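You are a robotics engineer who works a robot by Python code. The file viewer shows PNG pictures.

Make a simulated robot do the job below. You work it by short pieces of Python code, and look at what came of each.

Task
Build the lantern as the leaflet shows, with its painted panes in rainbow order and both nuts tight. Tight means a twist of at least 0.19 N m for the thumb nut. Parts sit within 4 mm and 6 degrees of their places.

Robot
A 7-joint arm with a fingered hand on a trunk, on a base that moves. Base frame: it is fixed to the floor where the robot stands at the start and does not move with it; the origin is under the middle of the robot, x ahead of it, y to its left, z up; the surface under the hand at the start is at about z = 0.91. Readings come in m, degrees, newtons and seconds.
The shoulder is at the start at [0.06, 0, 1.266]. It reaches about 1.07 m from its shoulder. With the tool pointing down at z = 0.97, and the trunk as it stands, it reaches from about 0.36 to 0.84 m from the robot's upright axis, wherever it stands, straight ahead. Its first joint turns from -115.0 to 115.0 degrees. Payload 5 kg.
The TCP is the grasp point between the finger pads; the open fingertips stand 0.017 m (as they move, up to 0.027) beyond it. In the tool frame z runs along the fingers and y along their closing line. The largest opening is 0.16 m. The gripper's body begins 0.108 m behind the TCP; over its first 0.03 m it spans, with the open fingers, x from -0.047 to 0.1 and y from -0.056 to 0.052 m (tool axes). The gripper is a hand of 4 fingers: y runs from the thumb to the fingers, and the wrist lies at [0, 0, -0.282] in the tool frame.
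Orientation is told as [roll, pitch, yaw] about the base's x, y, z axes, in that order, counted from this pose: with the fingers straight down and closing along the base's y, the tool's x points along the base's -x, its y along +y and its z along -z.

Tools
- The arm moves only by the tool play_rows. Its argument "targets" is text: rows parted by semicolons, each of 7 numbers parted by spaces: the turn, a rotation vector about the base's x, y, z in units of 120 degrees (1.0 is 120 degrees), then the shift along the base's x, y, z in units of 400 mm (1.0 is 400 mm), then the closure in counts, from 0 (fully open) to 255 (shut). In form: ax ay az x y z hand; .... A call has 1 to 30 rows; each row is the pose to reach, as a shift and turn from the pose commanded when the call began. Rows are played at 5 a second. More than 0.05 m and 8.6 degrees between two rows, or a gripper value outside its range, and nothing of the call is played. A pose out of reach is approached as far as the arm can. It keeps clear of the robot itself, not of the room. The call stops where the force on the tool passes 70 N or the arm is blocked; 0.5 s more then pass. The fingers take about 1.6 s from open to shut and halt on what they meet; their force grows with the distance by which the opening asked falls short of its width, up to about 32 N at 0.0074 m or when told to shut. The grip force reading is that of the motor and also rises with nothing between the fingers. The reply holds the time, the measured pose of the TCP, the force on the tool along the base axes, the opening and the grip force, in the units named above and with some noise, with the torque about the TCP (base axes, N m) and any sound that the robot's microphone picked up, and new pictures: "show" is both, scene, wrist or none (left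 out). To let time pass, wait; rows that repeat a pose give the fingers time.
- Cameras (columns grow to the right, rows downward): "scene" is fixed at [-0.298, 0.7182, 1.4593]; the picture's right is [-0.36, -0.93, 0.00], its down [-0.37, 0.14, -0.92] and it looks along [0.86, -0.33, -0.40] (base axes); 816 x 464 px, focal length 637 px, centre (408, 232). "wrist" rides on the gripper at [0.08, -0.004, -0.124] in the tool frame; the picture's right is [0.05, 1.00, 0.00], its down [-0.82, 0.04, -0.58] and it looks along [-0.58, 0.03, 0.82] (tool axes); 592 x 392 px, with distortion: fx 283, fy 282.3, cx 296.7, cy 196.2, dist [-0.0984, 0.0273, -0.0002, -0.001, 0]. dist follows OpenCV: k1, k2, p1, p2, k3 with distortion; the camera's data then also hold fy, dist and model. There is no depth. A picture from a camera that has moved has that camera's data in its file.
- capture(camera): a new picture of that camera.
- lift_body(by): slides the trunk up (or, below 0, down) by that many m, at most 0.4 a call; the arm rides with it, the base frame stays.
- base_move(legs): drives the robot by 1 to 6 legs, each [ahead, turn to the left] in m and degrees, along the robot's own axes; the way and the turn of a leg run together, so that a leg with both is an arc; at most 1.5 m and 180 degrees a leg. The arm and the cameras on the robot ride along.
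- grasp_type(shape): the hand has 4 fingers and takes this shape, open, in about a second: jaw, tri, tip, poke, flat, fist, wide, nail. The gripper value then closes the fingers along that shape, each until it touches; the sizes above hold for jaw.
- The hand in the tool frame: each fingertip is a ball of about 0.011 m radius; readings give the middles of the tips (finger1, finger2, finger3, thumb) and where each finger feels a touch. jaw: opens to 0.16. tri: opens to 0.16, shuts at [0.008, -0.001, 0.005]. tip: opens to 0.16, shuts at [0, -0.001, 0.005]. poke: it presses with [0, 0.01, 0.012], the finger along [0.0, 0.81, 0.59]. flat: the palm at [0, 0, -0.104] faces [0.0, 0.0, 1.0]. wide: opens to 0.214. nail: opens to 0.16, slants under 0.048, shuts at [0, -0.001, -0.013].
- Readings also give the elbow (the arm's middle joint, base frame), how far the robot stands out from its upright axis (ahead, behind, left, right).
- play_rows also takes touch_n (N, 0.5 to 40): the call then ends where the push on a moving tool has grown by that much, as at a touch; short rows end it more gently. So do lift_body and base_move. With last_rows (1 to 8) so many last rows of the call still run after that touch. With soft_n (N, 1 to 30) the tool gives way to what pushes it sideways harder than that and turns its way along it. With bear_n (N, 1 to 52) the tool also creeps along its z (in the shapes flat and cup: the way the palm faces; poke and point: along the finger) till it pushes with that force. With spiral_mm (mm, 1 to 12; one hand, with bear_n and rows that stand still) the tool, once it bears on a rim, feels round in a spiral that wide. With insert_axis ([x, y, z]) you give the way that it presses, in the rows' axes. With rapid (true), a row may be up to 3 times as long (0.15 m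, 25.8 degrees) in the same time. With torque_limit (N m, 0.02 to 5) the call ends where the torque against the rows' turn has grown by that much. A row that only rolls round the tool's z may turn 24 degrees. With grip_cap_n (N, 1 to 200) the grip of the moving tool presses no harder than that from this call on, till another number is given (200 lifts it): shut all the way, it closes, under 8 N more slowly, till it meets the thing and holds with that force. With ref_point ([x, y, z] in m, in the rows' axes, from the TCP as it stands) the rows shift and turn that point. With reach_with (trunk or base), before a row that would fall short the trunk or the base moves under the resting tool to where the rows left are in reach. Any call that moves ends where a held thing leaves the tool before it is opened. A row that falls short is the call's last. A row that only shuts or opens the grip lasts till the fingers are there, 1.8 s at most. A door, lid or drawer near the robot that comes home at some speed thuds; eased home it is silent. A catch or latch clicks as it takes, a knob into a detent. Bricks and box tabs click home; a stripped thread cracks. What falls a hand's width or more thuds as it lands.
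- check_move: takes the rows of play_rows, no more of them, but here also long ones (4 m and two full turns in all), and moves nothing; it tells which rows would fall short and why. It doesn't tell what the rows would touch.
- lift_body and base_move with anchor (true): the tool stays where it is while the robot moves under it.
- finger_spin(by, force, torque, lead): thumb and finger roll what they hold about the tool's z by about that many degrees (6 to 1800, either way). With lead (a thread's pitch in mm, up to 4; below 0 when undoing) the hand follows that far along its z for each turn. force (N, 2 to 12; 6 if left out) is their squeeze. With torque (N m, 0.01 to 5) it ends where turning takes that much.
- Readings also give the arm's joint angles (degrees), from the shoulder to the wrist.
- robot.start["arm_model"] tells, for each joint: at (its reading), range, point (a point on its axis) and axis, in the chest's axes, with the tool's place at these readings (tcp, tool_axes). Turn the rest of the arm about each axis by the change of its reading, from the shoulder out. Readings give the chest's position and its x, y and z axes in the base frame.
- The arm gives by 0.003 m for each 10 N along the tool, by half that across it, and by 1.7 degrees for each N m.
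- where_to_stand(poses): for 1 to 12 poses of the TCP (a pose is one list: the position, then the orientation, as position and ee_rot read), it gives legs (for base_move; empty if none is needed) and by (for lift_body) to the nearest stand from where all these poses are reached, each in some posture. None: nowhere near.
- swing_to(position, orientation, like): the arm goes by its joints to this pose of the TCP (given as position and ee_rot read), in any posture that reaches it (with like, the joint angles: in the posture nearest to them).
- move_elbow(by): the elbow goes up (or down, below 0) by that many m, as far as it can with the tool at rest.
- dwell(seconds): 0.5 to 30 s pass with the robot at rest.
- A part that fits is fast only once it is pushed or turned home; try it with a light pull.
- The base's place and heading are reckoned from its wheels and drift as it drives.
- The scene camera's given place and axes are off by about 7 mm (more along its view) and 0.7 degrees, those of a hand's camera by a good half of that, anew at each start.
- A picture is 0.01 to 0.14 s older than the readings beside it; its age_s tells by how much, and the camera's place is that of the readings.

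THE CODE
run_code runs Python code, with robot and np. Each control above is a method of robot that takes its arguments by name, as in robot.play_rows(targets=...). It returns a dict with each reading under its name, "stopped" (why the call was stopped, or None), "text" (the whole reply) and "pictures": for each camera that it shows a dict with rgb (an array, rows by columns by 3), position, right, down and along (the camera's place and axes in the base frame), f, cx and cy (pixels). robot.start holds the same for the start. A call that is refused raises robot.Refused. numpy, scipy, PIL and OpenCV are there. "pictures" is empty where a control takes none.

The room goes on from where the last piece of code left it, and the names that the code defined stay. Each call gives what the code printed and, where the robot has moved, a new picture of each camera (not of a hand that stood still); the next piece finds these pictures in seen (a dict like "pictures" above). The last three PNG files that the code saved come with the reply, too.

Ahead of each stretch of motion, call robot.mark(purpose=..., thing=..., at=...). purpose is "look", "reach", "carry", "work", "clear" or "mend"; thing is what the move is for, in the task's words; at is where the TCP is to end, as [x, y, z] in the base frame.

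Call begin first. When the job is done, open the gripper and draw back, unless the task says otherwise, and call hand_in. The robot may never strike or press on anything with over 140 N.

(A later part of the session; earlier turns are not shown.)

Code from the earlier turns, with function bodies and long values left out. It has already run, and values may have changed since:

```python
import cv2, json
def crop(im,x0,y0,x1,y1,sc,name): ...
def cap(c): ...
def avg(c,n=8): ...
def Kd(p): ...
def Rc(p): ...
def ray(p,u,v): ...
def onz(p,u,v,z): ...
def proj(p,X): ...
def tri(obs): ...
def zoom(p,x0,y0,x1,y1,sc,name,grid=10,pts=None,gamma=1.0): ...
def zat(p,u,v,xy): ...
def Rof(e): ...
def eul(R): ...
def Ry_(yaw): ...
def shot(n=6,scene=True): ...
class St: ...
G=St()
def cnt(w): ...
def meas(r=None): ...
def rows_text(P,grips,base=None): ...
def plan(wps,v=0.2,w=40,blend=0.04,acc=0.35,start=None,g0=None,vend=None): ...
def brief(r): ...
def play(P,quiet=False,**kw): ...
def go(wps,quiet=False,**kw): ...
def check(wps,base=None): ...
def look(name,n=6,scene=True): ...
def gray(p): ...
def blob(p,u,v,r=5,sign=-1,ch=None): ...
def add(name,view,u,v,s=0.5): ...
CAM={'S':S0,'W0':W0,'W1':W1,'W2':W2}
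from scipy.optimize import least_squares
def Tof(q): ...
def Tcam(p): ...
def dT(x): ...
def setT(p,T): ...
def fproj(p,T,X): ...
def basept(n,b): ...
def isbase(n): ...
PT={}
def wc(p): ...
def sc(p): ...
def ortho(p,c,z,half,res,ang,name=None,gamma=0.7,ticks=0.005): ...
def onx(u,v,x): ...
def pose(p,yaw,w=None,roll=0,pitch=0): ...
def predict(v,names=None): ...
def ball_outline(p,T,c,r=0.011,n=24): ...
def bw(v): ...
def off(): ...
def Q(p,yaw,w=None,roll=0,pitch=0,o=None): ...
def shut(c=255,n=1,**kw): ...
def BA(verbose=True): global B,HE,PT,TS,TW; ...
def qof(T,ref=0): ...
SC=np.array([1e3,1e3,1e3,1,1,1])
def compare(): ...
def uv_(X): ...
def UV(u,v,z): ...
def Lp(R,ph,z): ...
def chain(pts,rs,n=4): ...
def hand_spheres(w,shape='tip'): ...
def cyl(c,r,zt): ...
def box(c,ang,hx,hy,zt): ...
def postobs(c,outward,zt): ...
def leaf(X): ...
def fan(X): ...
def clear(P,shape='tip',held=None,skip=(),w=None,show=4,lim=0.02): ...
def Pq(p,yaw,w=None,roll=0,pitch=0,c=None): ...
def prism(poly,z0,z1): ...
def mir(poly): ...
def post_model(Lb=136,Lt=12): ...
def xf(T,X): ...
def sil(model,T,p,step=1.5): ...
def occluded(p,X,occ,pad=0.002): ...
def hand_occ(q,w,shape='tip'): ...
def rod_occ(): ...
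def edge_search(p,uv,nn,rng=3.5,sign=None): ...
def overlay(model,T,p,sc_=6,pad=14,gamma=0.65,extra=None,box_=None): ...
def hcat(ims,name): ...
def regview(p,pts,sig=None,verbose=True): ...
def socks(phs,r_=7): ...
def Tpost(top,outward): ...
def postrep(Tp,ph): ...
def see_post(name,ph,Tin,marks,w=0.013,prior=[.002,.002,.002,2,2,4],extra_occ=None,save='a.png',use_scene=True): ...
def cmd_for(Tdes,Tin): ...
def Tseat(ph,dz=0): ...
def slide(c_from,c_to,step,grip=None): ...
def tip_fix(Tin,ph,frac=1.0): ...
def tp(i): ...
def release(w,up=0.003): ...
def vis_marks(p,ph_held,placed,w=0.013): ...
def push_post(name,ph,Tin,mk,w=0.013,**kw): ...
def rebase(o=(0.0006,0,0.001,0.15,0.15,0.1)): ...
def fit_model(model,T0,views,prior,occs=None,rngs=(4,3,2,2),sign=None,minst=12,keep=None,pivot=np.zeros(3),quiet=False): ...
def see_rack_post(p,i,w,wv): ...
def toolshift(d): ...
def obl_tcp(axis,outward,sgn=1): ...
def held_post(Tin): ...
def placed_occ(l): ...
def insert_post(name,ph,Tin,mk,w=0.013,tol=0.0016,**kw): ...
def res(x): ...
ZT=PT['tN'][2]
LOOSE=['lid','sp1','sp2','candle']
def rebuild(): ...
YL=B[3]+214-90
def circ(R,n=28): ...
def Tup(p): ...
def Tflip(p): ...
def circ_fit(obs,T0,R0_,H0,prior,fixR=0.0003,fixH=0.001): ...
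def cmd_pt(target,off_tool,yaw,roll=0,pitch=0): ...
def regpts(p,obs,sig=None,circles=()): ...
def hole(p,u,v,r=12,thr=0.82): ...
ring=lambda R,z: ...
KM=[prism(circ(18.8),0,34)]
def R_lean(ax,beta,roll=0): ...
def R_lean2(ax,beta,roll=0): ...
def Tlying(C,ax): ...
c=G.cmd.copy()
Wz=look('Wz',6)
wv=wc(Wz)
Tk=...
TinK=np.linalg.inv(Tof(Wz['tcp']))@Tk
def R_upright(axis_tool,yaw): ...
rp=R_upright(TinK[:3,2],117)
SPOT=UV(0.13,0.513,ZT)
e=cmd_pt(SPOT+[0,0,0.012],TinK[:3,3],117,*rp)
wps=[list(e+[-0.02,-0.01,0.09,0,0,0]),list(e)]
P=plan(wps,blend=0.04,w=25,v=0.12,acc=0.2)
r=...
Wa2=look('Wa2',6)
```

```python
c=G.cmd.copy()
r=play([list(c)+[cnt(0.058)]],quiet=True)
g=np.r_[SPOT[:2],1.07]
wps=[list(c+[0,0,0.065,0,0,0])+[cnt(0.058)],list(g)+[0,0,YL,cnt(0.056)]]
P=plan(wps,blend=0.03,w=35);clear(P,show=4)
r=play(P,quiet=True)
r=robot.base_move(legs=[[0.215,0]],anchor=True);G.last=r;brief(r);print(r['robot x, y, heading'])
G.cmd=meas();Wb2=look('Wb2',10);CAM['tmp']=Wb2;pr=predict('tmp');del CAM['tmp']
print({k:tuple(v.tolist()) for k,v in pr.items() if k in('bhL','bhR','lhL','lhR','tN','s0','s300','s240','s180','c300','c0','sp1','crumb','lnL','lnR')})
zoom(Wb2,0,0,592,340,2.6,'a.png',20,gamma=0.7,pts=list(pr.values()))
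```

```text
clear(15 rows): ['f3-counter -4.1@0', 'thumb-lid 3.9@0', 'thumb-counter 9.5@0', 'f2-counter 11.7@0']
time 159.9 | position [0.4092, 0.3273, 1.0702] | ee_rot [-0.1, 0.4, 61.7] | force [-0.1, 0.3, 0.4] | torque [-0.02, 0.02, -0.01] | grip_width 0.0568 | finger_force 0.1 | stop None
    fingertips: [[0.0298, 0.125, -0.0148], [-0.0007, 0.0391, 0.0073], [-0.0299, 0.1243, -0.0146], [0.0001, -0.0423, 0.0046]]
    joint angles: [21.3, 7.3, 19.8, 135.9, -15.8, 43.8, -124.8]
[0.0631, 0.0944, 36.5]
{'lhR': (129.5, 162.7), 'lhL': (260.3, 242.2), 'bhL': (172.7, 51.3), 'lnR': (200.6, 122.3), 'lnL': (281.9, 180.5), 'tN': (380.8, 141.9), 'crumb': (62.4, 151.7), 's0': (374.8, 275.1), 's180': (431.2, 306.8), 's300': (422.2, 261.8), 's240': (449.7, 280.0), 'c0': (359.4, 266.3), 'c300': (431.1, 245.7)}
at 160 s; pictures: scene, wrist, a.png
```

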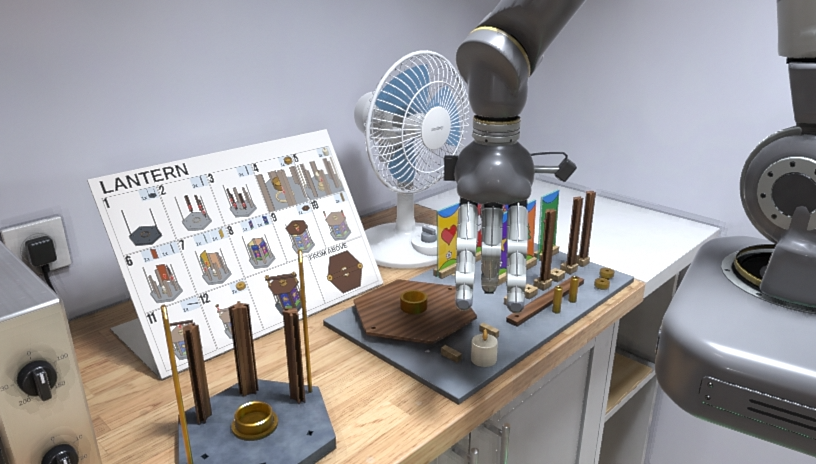

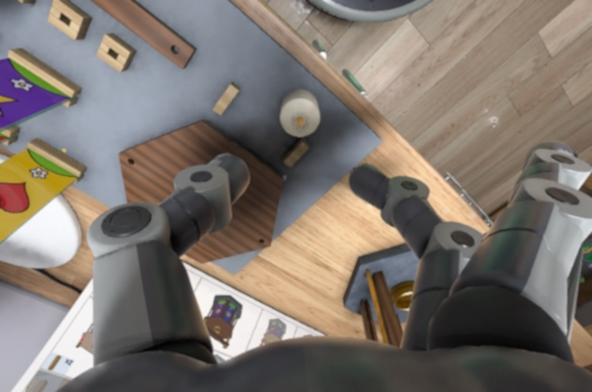

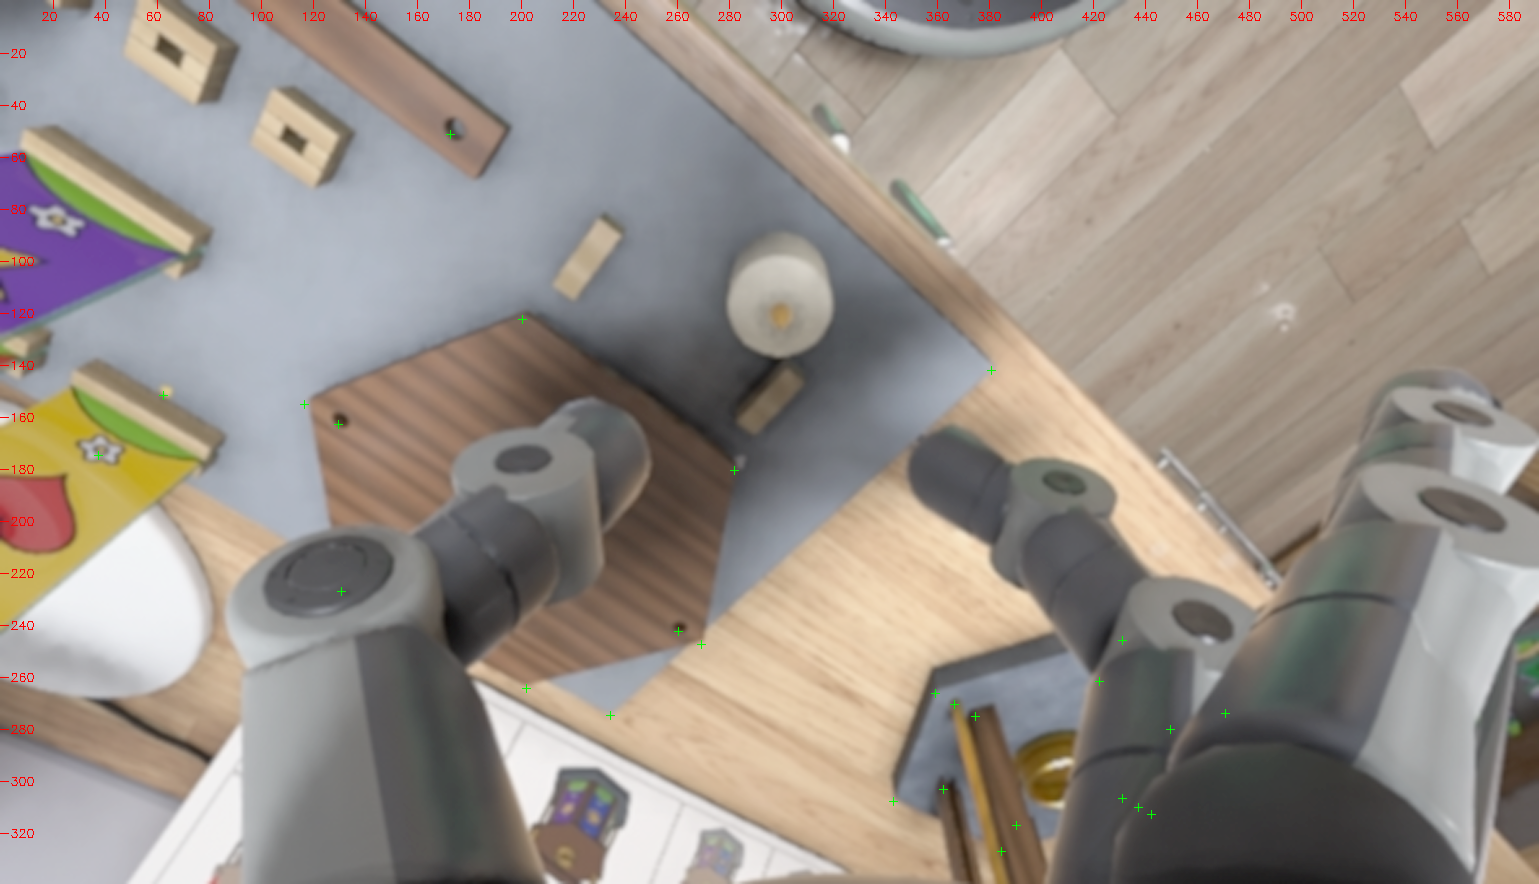

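```python
SIGP=np.array([1.8e-3,1.8e-3,1e-3,1.6e-3,1.6e-3,2.5e-3])
wv=regview(Wb2,{k:(PT[k],5) for k in('bhL','lhR','lhL')});G.true=Wb2['true'];G.o=G.true-G.cmd
Tk=fit_model(KM,Tup(SPOT),[wv],[.004,.004,.0003,.1,.1,.01],hand_occ(G.true,0.056),rngs=(6,4,2,2),sign=(-.6,-.6,-.3));CAND=Tk[:3,3].copy();print(CAND.round(4))
e=cmd_pt(CAND+[0,0,0.020],[0,-0.001,0.005],YL)
robot.mark(purpose='reach',thing='candle',at=list(e[:3]))
r=go([list(e)+[cnt(0.05)]],v=0.1,quiet=True)
Wc2=look('Wc2',6,scene=False);wv=wc(Wc2)
Tk=fit_model(KM,Tup(CAND),[wv],[.004,.004,.002,.1,.1,.01],hand_occ(Wc2['tcp'],0.05),rngs=(6,4,2,2),sign=(-.6,-.6,-.3))
TinK=np.linalg.inv(Tof(Wc2['tcp']))@Tk;print('foot in tool',(TinK[:3,3]*1e3).round(1),r['position'])
hcat([overlay(KM,Tk,wv,4,pad=30)],'a.png')
```

```text
reg [-1.75 -0.36 -1.08] [ 0.06 -0.03  0.12] {'bhL': (0.2, -0.0), 'lhR': (-0.5, 0.1), 'lhL': (0.0, -0.1)}
fit n,med [(67, 0.33)] sd [0.19 0.27 0.3  0.1  0.1  0.01]
[0.4099 0.3308 0.9205]
fit n,med [(146, 0.24)] sd [0.14 0.29 0.41 0.1  0.1  0.01]
foot in tool [-3.2 -1.2 26.7] [0.4065, 0.3287, 0.9452]
at 162 s; pictures: scene, wrist, a.png
```

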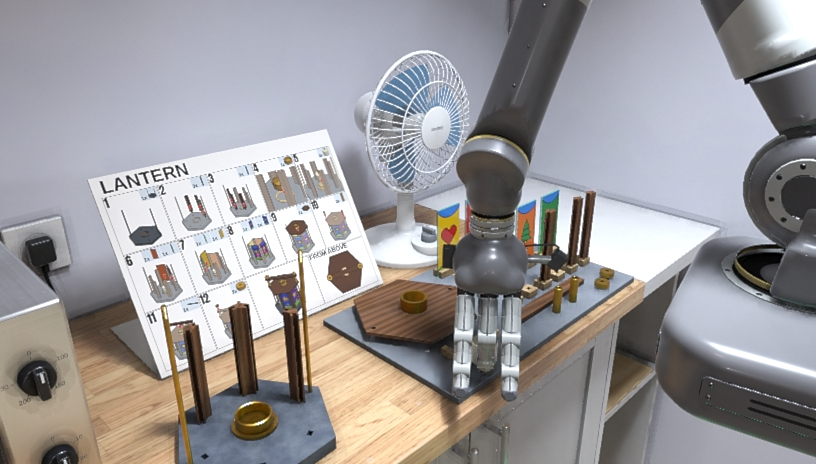

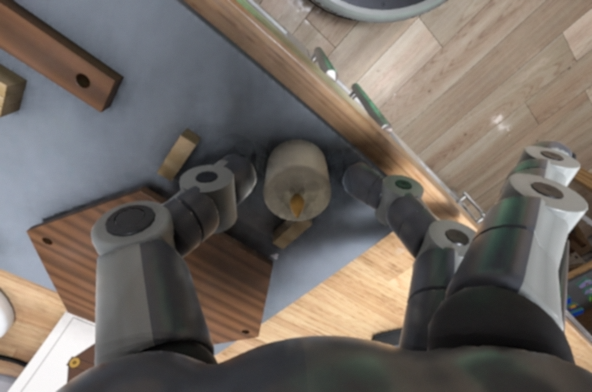

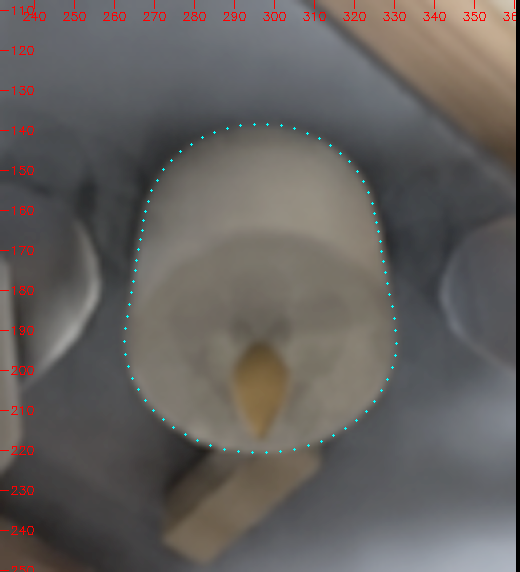

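```python
import inspect
print(G.cmd,G.grip,G.o,YL,B)
p=look('k_pre',1,True)
print(p.keys())
```

```text
[4.07906722e-01 3.29916412e-01 9.44438877e-01 5.89101799e-02
 2.54592023e-02 6.16504013e+01] 175.3125 [ 0.00114793  0.00138202  0.0010694  -0.05891018 -0.0254592  -0.11704677] 61.53335457741338 [  0.37712828   0.66385494   0.93068525 -62.46664542   0.07094887
   0.10369073   0.08885574   1.13829457]
dict_keys(['position', 'right', 'down', 'along', 'f', 'cx', 'cy', 'fy', 'dist', 'model', 'age_s', 'rgb', 'tcp', 'cmd', 'tips', 'S'])
at 162 s; pictures: none, as the robot has not moved
```

```python
from PIL import Image
Image.fromarray(np.clip(p['rgb'],0,255).astype(np.uint8)).resize((1184,784),Image.BICUBIC).save('w.png')
Image.fromarray(np.clip(p['S']['rgb'],0,255).astype(np.uint8)).resize((1632,928),Image.BICUBIC).save('s.png')
print(TinK)
```

```text
[[-4.74087341e-01 -8.80475751e-01  1.90933006e-03 -3.23709186e-03]
 [-8.80474385e-01  4.74090434e-01  1.76549112e-03 -1.16457812e-03]
 [-2.45966724e-03 -8.44119217e-04 -9.99996619e-01  2.66839551e-02]
 [ 0.00000000e+00  0.00000000e+00  0.00000000e+00  1.00000000e+00]]
at 162 s; pictures: w.png, s.png
```

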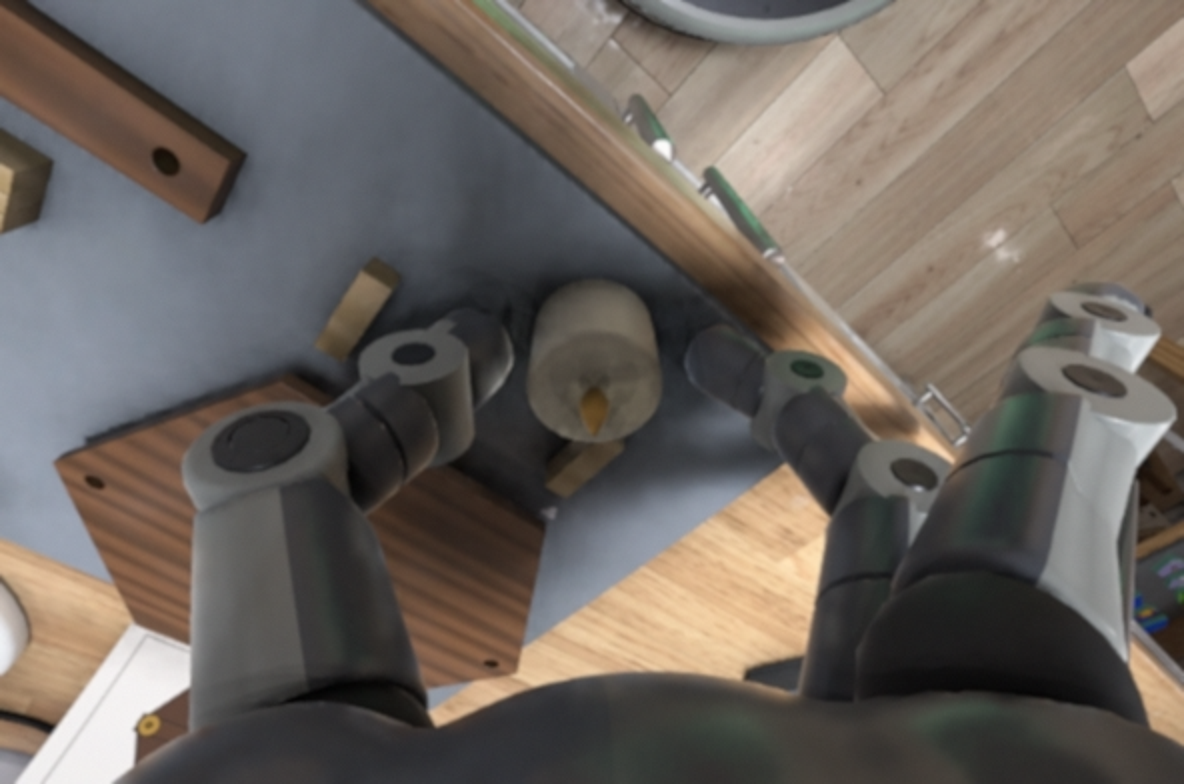

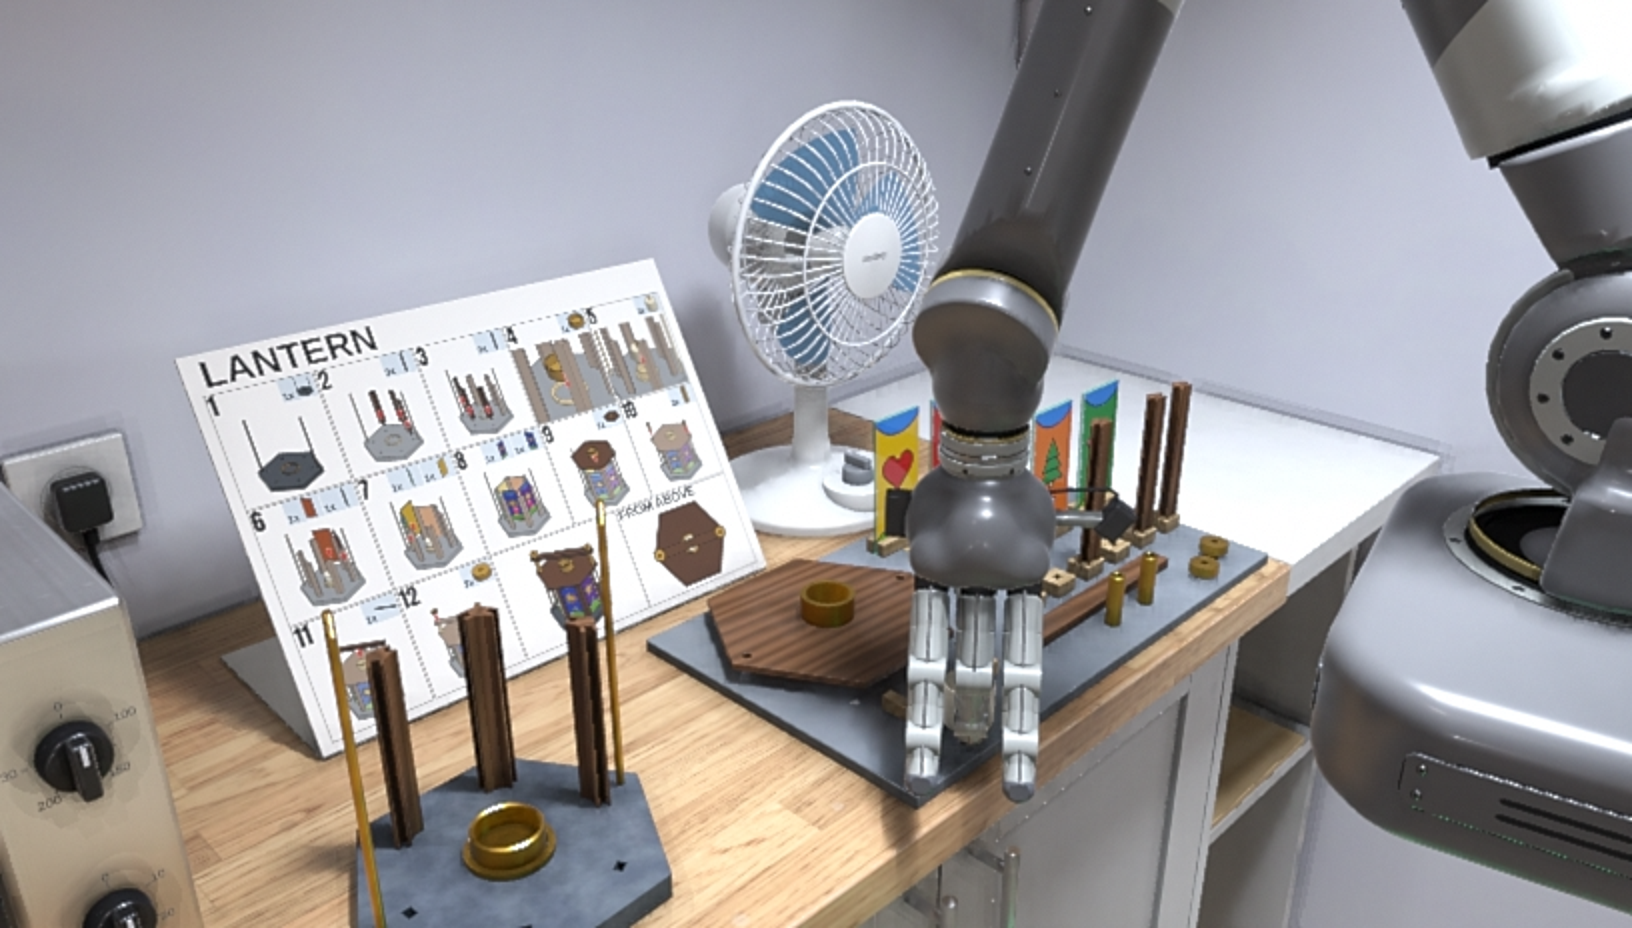

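```python
robot.mark(purpose='reach',thing='candle',at=toolshift([-0.0025,0,0])[:3].round(4).tolist())
c=toolshift([-0.0025,0,0])
r=play([list(c)+[G.grip],list(c)+[255]],grip_cap_n=6)
print(r['text'])
p=look('k_g',8)
wv=wc(p);q=p['tcp']
Tk=fit_model(KM,Tof(q)@(np.array([[1,0,0,.0025],[0,1,0,0],[0,0,1,0],[0,0,0,1]])@TinK),[wv],[.003,.003,.001,2,2,.01],hand_occ(q,0.036),pivot=np.array([0,0,0.017]))
T1=np.linalg.inv(Tof(q))@Tk;print((T1[:3,3]*1e3).round(1),T1[:3,2].round(3))
hcat([overlay(KM,Tk,wv,5,pad=40)],'a.png')
```

```text
time 163.7 | position [0.4101, 0.3313, 0.9478] | ee_rot [0.1, 0.1, 61.7] | force [-0.1, 0.6, 0.1] | torque [0.05, 0.0, 0.02] | grip_width 0.0318 | finger_force 5.8 | stop None
    fingertips: [[0.0292, 0.1071, -0.0002], [-0.0005, 0.0257, 0.0053], [-0.0293, 0.1103, -0.0028], [-0.0002, -0.0297, 0.0037]]
    touch: [-, [0.0002, 0.0171, 0.0061], -, [-0.0002, -0.0189, 0.0037]]
    joint angles: [13.4, 26.5, 12.1, 137.3, -23.0, 20.4, -105.9]
    joints allow a turn about the tool's z of: [360.0, -100.0]
    meas-cmd [ 1.01 -0.82  3.36  0.04  0.07  0.05]
time: 163.7
position: [0.4101, 0.3313, 0.9478]
ee_rot: [0.1, 0.1, 61.7]
force: [-0.1, 0.6, 0.1]
torque: [0.05, 0.0, 0.02]
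grip_width: 0.0318
finger_force: 5.8
shape: tip
fingertips: [[0.0292, 0.1071, -0.0002], [-0.0005, 0.0257, 0.0053], [-0.0293, 0.1103, -0.0028], [-0.0002, -0.0297, 0.0037]]
touch: [-, [0.0002, 0.0171, 0.0061], -, [-0.0002, -0.0189, 0.0037]]
joint angles: [13.4, 26.5, 12.1, 137.3, -23.0, 20.4, -105.9]
elbow: [0.3035, 0.2183, 1.5945]
joints allow a turn about the tool's z of: [360.0, -100.0]
trunk travel left (down, up): [-0.872, 0.118]
robot x, y, heading: [0.063, 0.0944, 36.5]
stands out: [0.473, 0.302, 0.345, 0.345]
chest position: [0.0665, 0.0945, 1.2625]
chest axes: [[0.8048, 0.5936, -0.0001], [-0.5936, 0.8048, 0.0], [0.0, 0.0001, 1.0]]
fit n,med [(122, 0.2)] sd [0.18 0.42 0.62 1.1  0.56 0.01]
[ 0.1 -0.6 26.7] [ 0.022 -0.018 -1.   ]
at 164 s; pictures: scene, wrist, a.png
```

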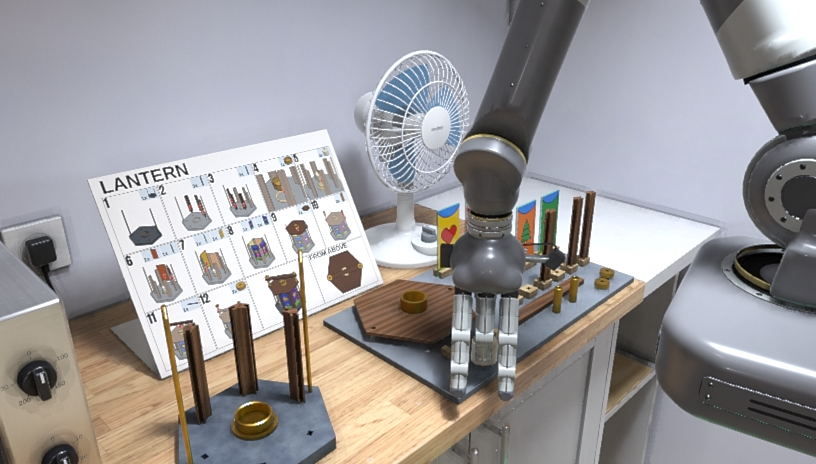

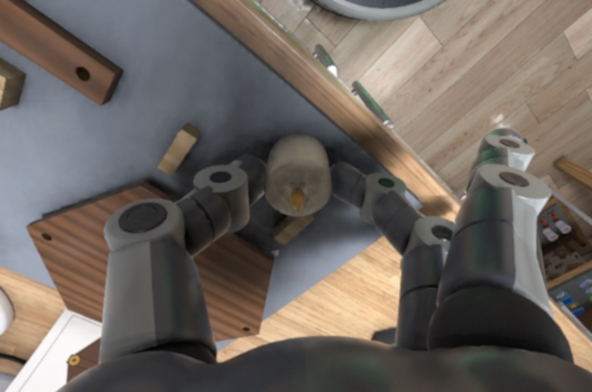

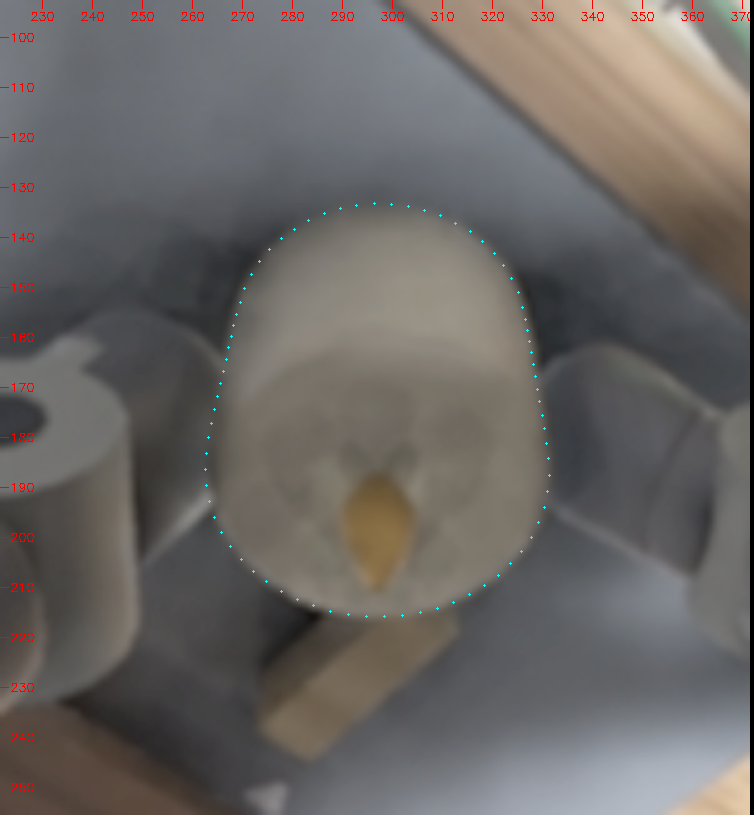

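```python
TinK=T1.copy()
LOOSE=[k for k in LOOSE if k!='candle'];rebuild()
G.o=np.zeros(6)
C0=np.r_[B[0],B[1],0]
a=G.cmd.copy()
wps=[list(a+[0,0,0.07,0,0,0]),[0.402,0.45,1.185,0,0,YL],[B[0],B[1],1.185,0,0,YL],[B[0],B[1],1.105,0,0,YL]]
P=plan(wps,v=0.16,w=40,blend=[0.04,0.06,0.035],acc=0.25)
clear(P,'tip',held=[[0,0,0.01,0.022]],w=0.036,show=8,lim=0.03)
check(wps);print(len(P))
```

```text
clear(21 rows): ['held-counter -3.5@0', 'f3-rod180 6.8@20', 'f2-counter 11.5@0', 'thumb-counter 12.5@0', 'f3-counter 19.6@0', 'f1-counter 19.6@0', 'held-rod0 24.6@14', 'thumb-lid 26.8@0']
every row is in reach
fingertips at the last pose, as now bent (base frame): [[0.269, 0.688, 1.107], [0.355, 0.675, 1.1], [0.294, 0.743, 1.11], [0.404, 0.649, 1.102]]
21
at 164 s; pictures: scene, wrist
```

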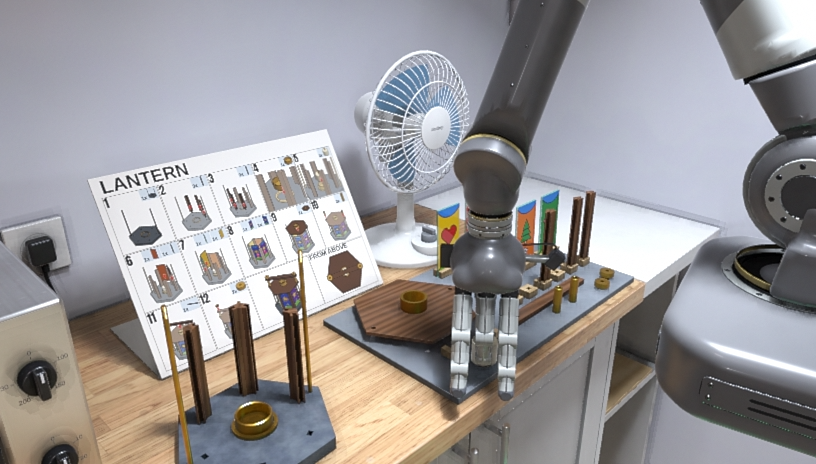

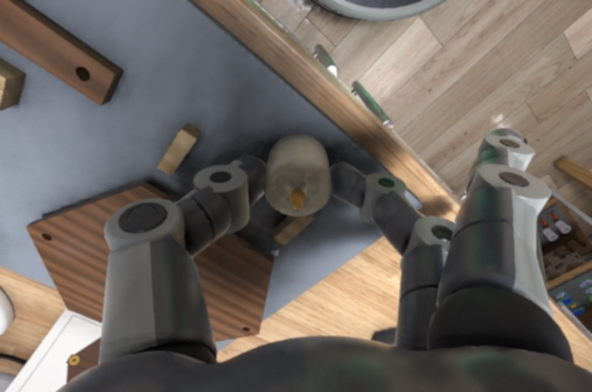

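```python
robot.mark(purpose='carry',thing='candle',at=[round(B[0],4),round(B[1],4),0.96])
r=play(P)
p=look('k_ab',8)
T=Tof(p['tcp'])@HE
for nm,X in [('s%d'%a,Lp(B[4],a,B[2])) for a in(180,240,300)]+[('c%d'%a,Lp(B[5],a,B[2])) for a in range(0,360,60)]+[('ctr',np.r_[B[:2],B[2]+0.016])]:
    print(nm,fproj(p,T,X)[0].round(1))
Image.fromarray(np.clip(p['rgb'],0,255).astype(np.uint8)).resize((1776,1176),Image.BICUBIC).save('w.png')
```

```text
time 168.2 | position [0.3771, 0.6625, 1.1047] | ee_rot [0.0, 0.2, 61.7] | force [-0.9, -0.4, -0.5] | torque [-0.02, -0.01, 0.02] | grip_width 0.0318 | finger_force 6.1 | stop None
    fingertips: [[0.0302, 0.1046, 0.0014], [-0.0005, 0.0257, 0.0053], [-0.0301, 0.1011, 0.0037], [-0.0002, -0.0297, 0.0037]]
    touch: [-, [-0.0002, 0.0167, 0.0067], -, [-0.0007, -0.0196, 0.0038]]
    joint angles: [-8.2, 35.3, 27.0, 90.2, -36.8, 69.2, -94.2]
    joints allow a turn about the tool's z of: [360.0, -90.0]
    meas-cmd [-0.03 -1.35 -0.3   0.    0.2   0.17]
s180 [346.1 136.4]
s240 [360.7  73.9]
s300 [307.5  27.5]
c0 [214.3  37. ]
c60 [216.  134.3]
c120 [287.5 180. ]
c180 [365.8 151.9]
c240 [391.   61.9]
c300 [312.6 -11.4]
ctr [298.1 103.7]
at 168 s; pictures: scene, wrist, w.png
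```

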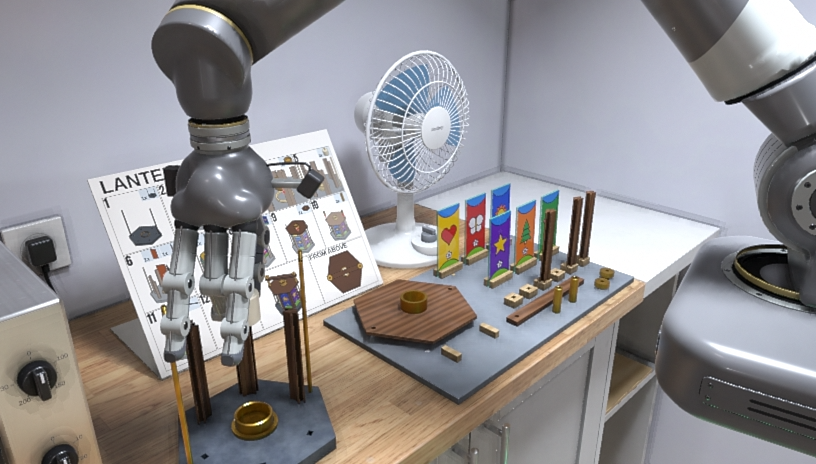

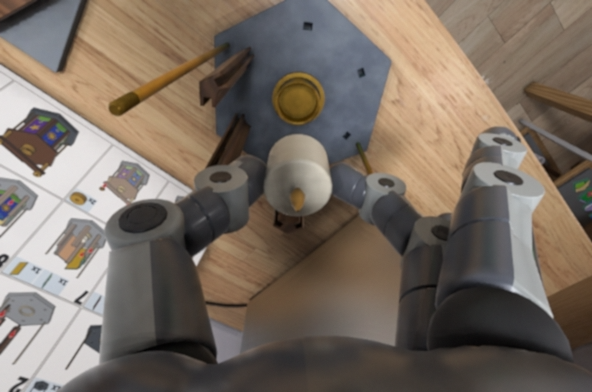

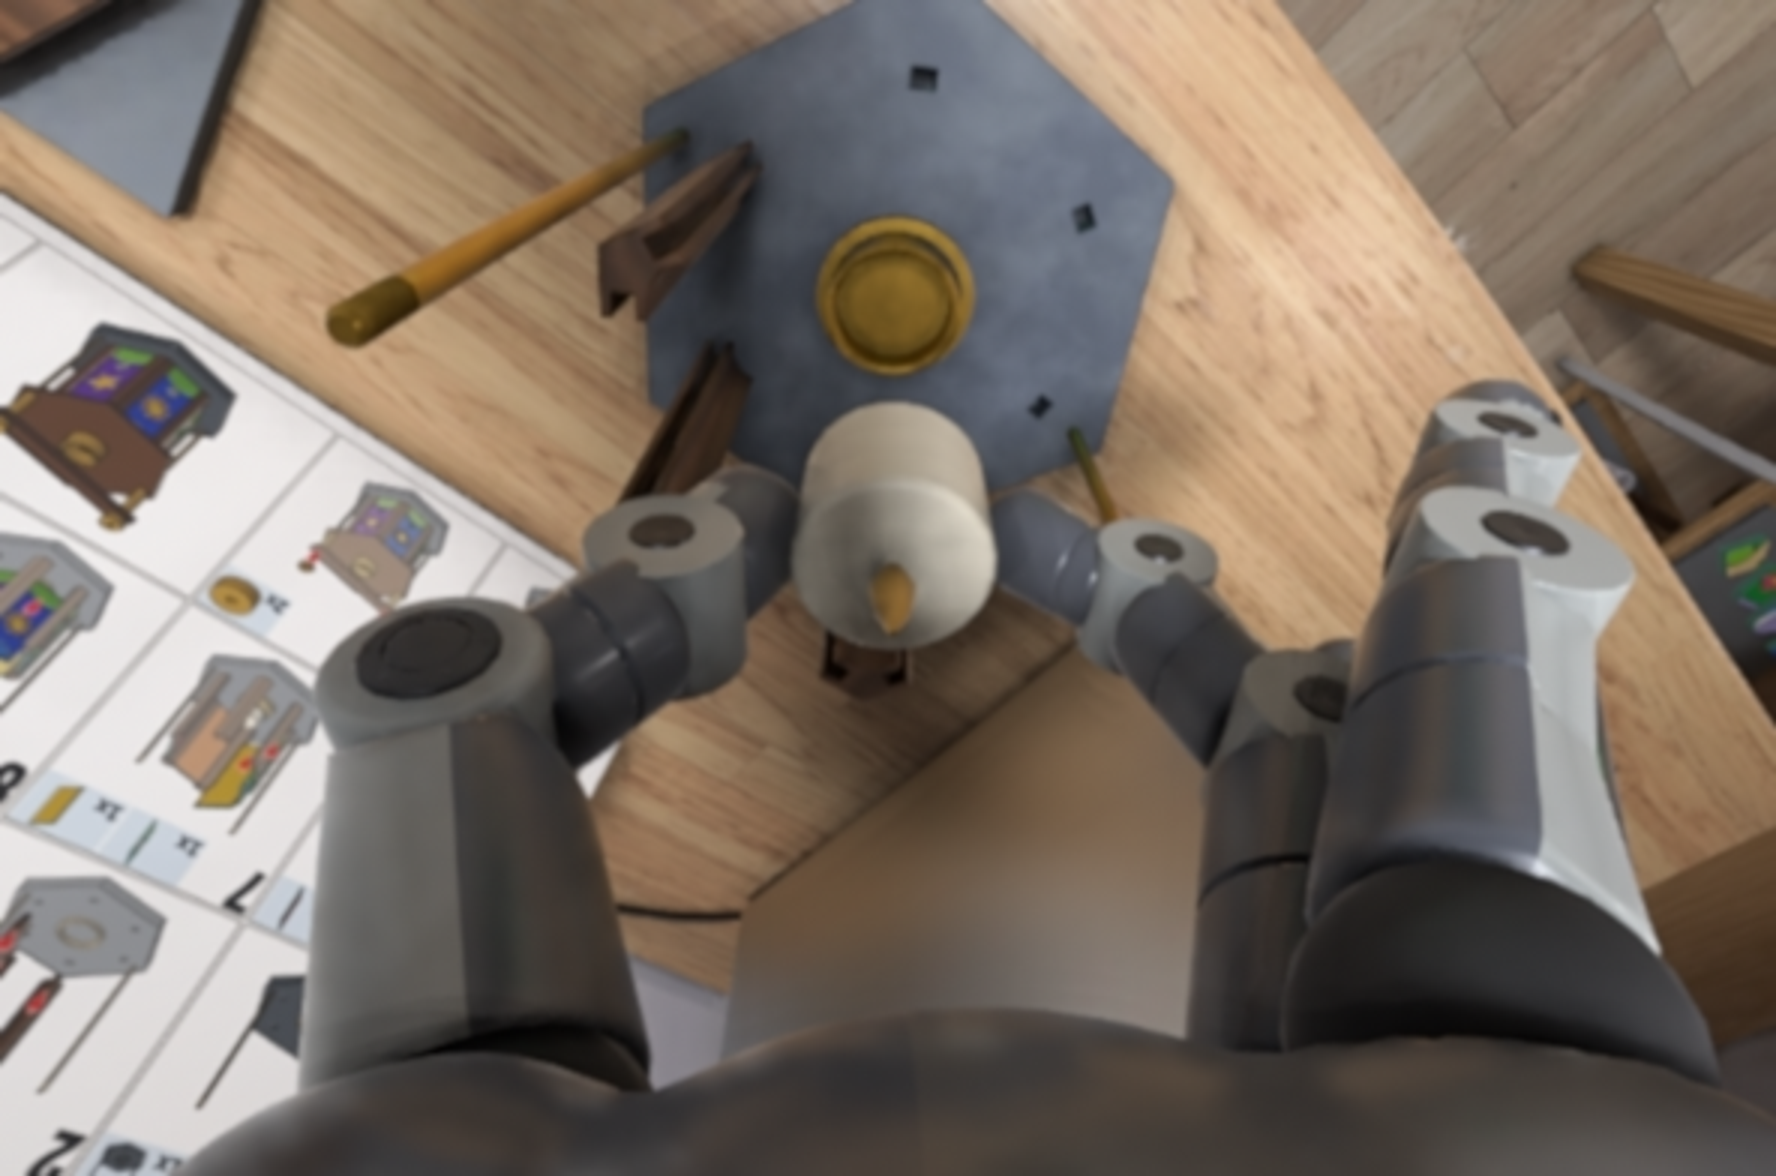

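```python
obs=[(Lp(B[4],a,B[2]),*hole(p,u,v,9)) for a,(u,v) in {180:(346.5,135),240:(361,72),300:(307.5,25.5)}.items()]
print([np.round(o[1:],1) for o in obs])
wv=regpts(p,obs);print(G.true.round(4),(G.o*SC).round(2))
q=G.true
Tk=fit_model(KM,Tof(q)@TinK,[wv],[.002,.002,.001,2,2,.01],hand_occ(q,0.036),pivot=np.array([0,0,0.017]))
T1=np.linalg.inv(Tof(q))@Tk;print((T1[:3,3]*1e3).round(1),T1[:3,2].round(3))
tgt=cmd_pt([B[0],B[1],B[2]+0.016+0.006],T1[:3,3],YL)
print(tgt.round(4))
P=plan([tgt],v=0.1,acc=0.25)
Pt=P.copy();Pt[:,:6]+=G.o
clear(Pt,'tip',held=[[0,0,0.005,0.019]],w=0.036,show=8,lim=0.03)
```

```text
[array([348.9, 137.6]), array([361. ,  72.2]), array([307.4,  25.6])]
reg [-1.3  -0.59  1.74] [0.02 0.02 0.16] [-1.7 -1.6  0.8  0.7  0.7  0.6]
[ 3.78200e-01  6.63400e-01  1.10300e+00 -2.13000e-02  2.15400e-01
  6.15362e+01] [ 1.11 -0.49 -2.05 -0.02  0.22  0.  ]
fit n,med [(126, 0.15)] sd [0.16 0.37 0.61 0.96 0.46 0.01]
[ 0.  -0.7 26.4] [ 0.031 -0.014 -0.999]
[ 3.75400e-01  6.64700e-01  9.81200e-01  2.13000e-02 -2.15400e-01
  6.15305e+01]
clear(9 rows): ['thumb-p60 0.1@6', 'f3-rod180 3.6@1', 'thumb-p0 7.9@8', 'body-rod180 22.3@8', 'body-p60 28.3@8', 'body-p0 28.8@8', 'body-p120 29.5@8']
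at 168 s; pictures: none, as the robot has not moved
```

```python
obs[0]=(obs[0][0],*hole(p,346.5,135,6));print(obs[0][1:])
wv=regpts(p,obs);print(G.true.round(4),(G.o*SC).round(2))
G.o[3:5]=0
tgt=cmd_pt([B[0],B[1],B[2]+0.016+0.006],T1[:3,3],YL);print(tgt.round(4))
r=go([tgt],v=0.09,acc=0.2,touch_n=None) if False else go([tgt],v=0.09,acc=0.2)
p=look('k_low',8)
T=Tof(p['tcp'])@HE
for nm,X in [('s%d'%a,Lp(B[4],a,B[2])) for a in(180,240,300)]+[('c%d'%a,Lp(B[5],a,B[2])) for a in range(0,360,60)]+[('ctr',np.r_[B[:2],B[2]+0.016])]:
    print(nm,fproj(p,T,X)[0].round(1))
Image.fromarray(np.clip(p['rgb'],0,255).astype(np.uint8)).resize((1776,1176),Image.BICUBIC).save('w.png')
```

```text
(346.5, 135.4074074074074)
reg [-1.57 -0.02  0.19] [ 0.   -0.01  0.03] [-0.2 -0.2 -0.   0.2  0.1  0.1]
[ 3.77900e-01  6.63900e-01  1.10450e+00 -2.10000e-03  1.90600e-01
  6.16703e+01] [ 0.73  0.02 -0.5  -0.    0.19  0.14]
[ 0.3758  0.6642  0.9796  0.      0.     61.3964]
time 170.5 | position [0.3753, 0.6635, 0.981] | ee_rot [0.0, 0.2, 61.7] | force [0.5, -0.4, -0.3] | torque [-0.01, 0.05, 0.03] | grip_width 0.0311 | finger_force 5.8 | stop None
    fingertips: [[0.0302, 0.1046, 0.0014], [-0.0005, 0.0257, 0.0053], [-0.0301, 0.1011, 0.0037], [-0.0003, -0.0287, 0.0035]]
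    touch: [-, [-0.0002, 0.0172, 0.0057], -, [-0.0004, -0.0197, 0.0043]]
    joint angles: [-10.4, 45.6, 23.8, 93.1, -37.8, 54.2, -85.4]
    joints allow a turn about the tool's z of: [350.0, -100.0]
    meas-cmd [-0.48 -0.69  1.38  0.    0.2   0.3 ]
s180 [366.1 196.3]
s240 [393.1 110.7]
s300 [311.3  39.1]
c0 [161.8  55.1]
c60 [177.8 193.4]
c120 [282.  249.4]
c180 [392.9 215.3]
c240 [440.9  93.1]
c300 [320.4 -25.9]
ctr [296.2 157.2]
at 171 s; pictures: scene, wrist, w.png
```

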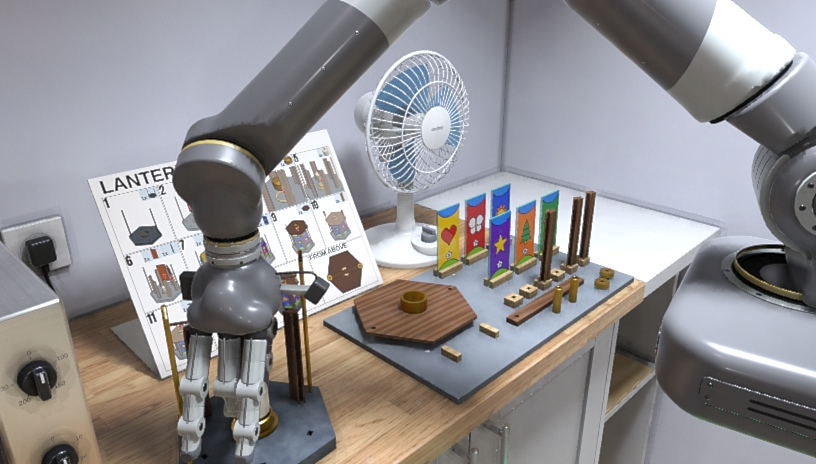

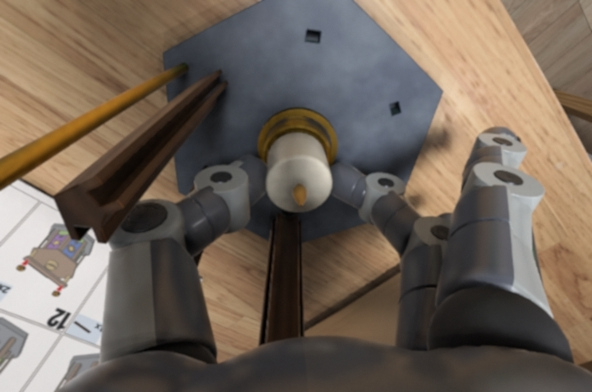

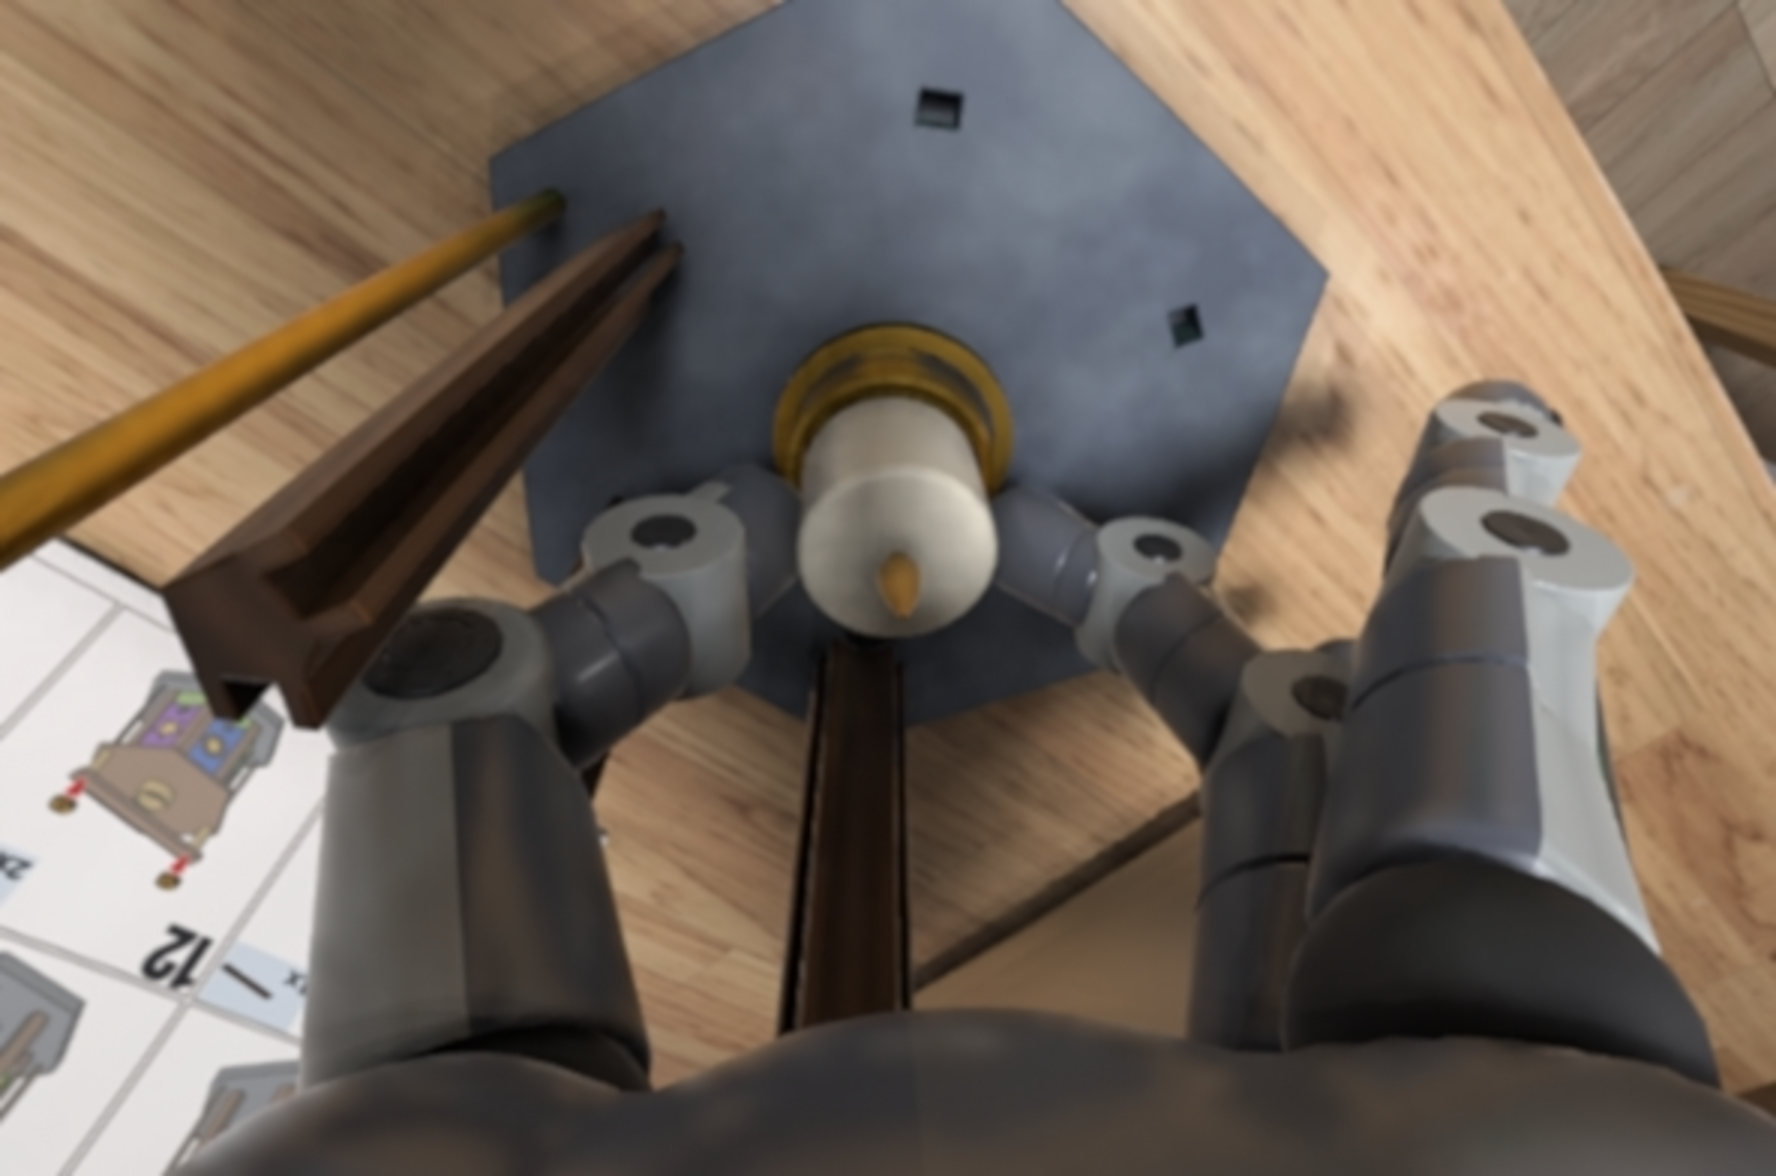

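```python
obs=[(Lp(B[4],300,B[2]),*hole(p,313,36,12,0.9)),(Lp(B[4],240,B[2]),*hole(p,395,108,10,0.9)),(Lp(B[5],240,B[2]),442.3,90.6),(Lp(B[5],0,B[2]),162.7,52.7)]
print([np.round(o[1:],1) for o in obs])
wv=regpts(p,obs);print(G.true.round(4),(G.o*SC).round(2));q=G.true
Tk=fit_model(KM,Tof(q)@T1,[wv],[.002,.002,.002,4,4,.01],hand_occ(q,0.035),pivot=np.array([0,0,0.02]),rngs=(5,4,3,2,2))
T2=np.linalg.inv(Tof(q))@Tk;print((T2[:3,3]*1e3).round(1),T2[:3,2].round(3))
print('foot-centre',((Tk[:3,3]-np.r_[B[:2],B[2]+0.016])*1e3).round(1),'axis',Tk[:3,2].round(3))
ex=[fproj(wv,Tcam(wv),Lp(R_,a,B[2]+z_))[0] for R_,z_ in((0.020,0.016),(0.022,0.016)) for a in range(0,360,10)]
a=overlay(KM,Tk,wv,8,pad=30)
s_=sil(KM,Tk,wv,2.5);x0,y0=np.floor(s_[:,3:5].min(0)-30)
for u,v in ex: cv2.circle(a,(int((u-x0+.5)*8),int((v-y0+.5)*8)),1,(255,0,255),-1)
hcat([a],'a.png')
```

```text
[array([312.6,  36. ]), array([394.8, 108.2]), array([442.3,  90.6]), array([162.7,  52.7])]
reg [-1.57 -0.73 -0.25] [-0.   -0.    0.06] [ 0.1  0.2 -0.2  0.1  0.2 -0.  -0.1 -0.2]
[3.76700e-01 6.64500e-01 9.81200e-01 1.70000e-03 1.99100e-01 6.16427e+01] [0.91 0.35 1.62 0.   0.2  0.25]
fit n,med [(117, 0.15)] sd [0.19 0.49 0.76 1.08 0.43 0.01]
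[-0.5 -1.5 29.6] [ 0.078  0.027 -0.997]
foot-centre [1.  0.4 5. ] axis [-0.059 -0.053  0.997]
at 171 s; pictures: a.png
```

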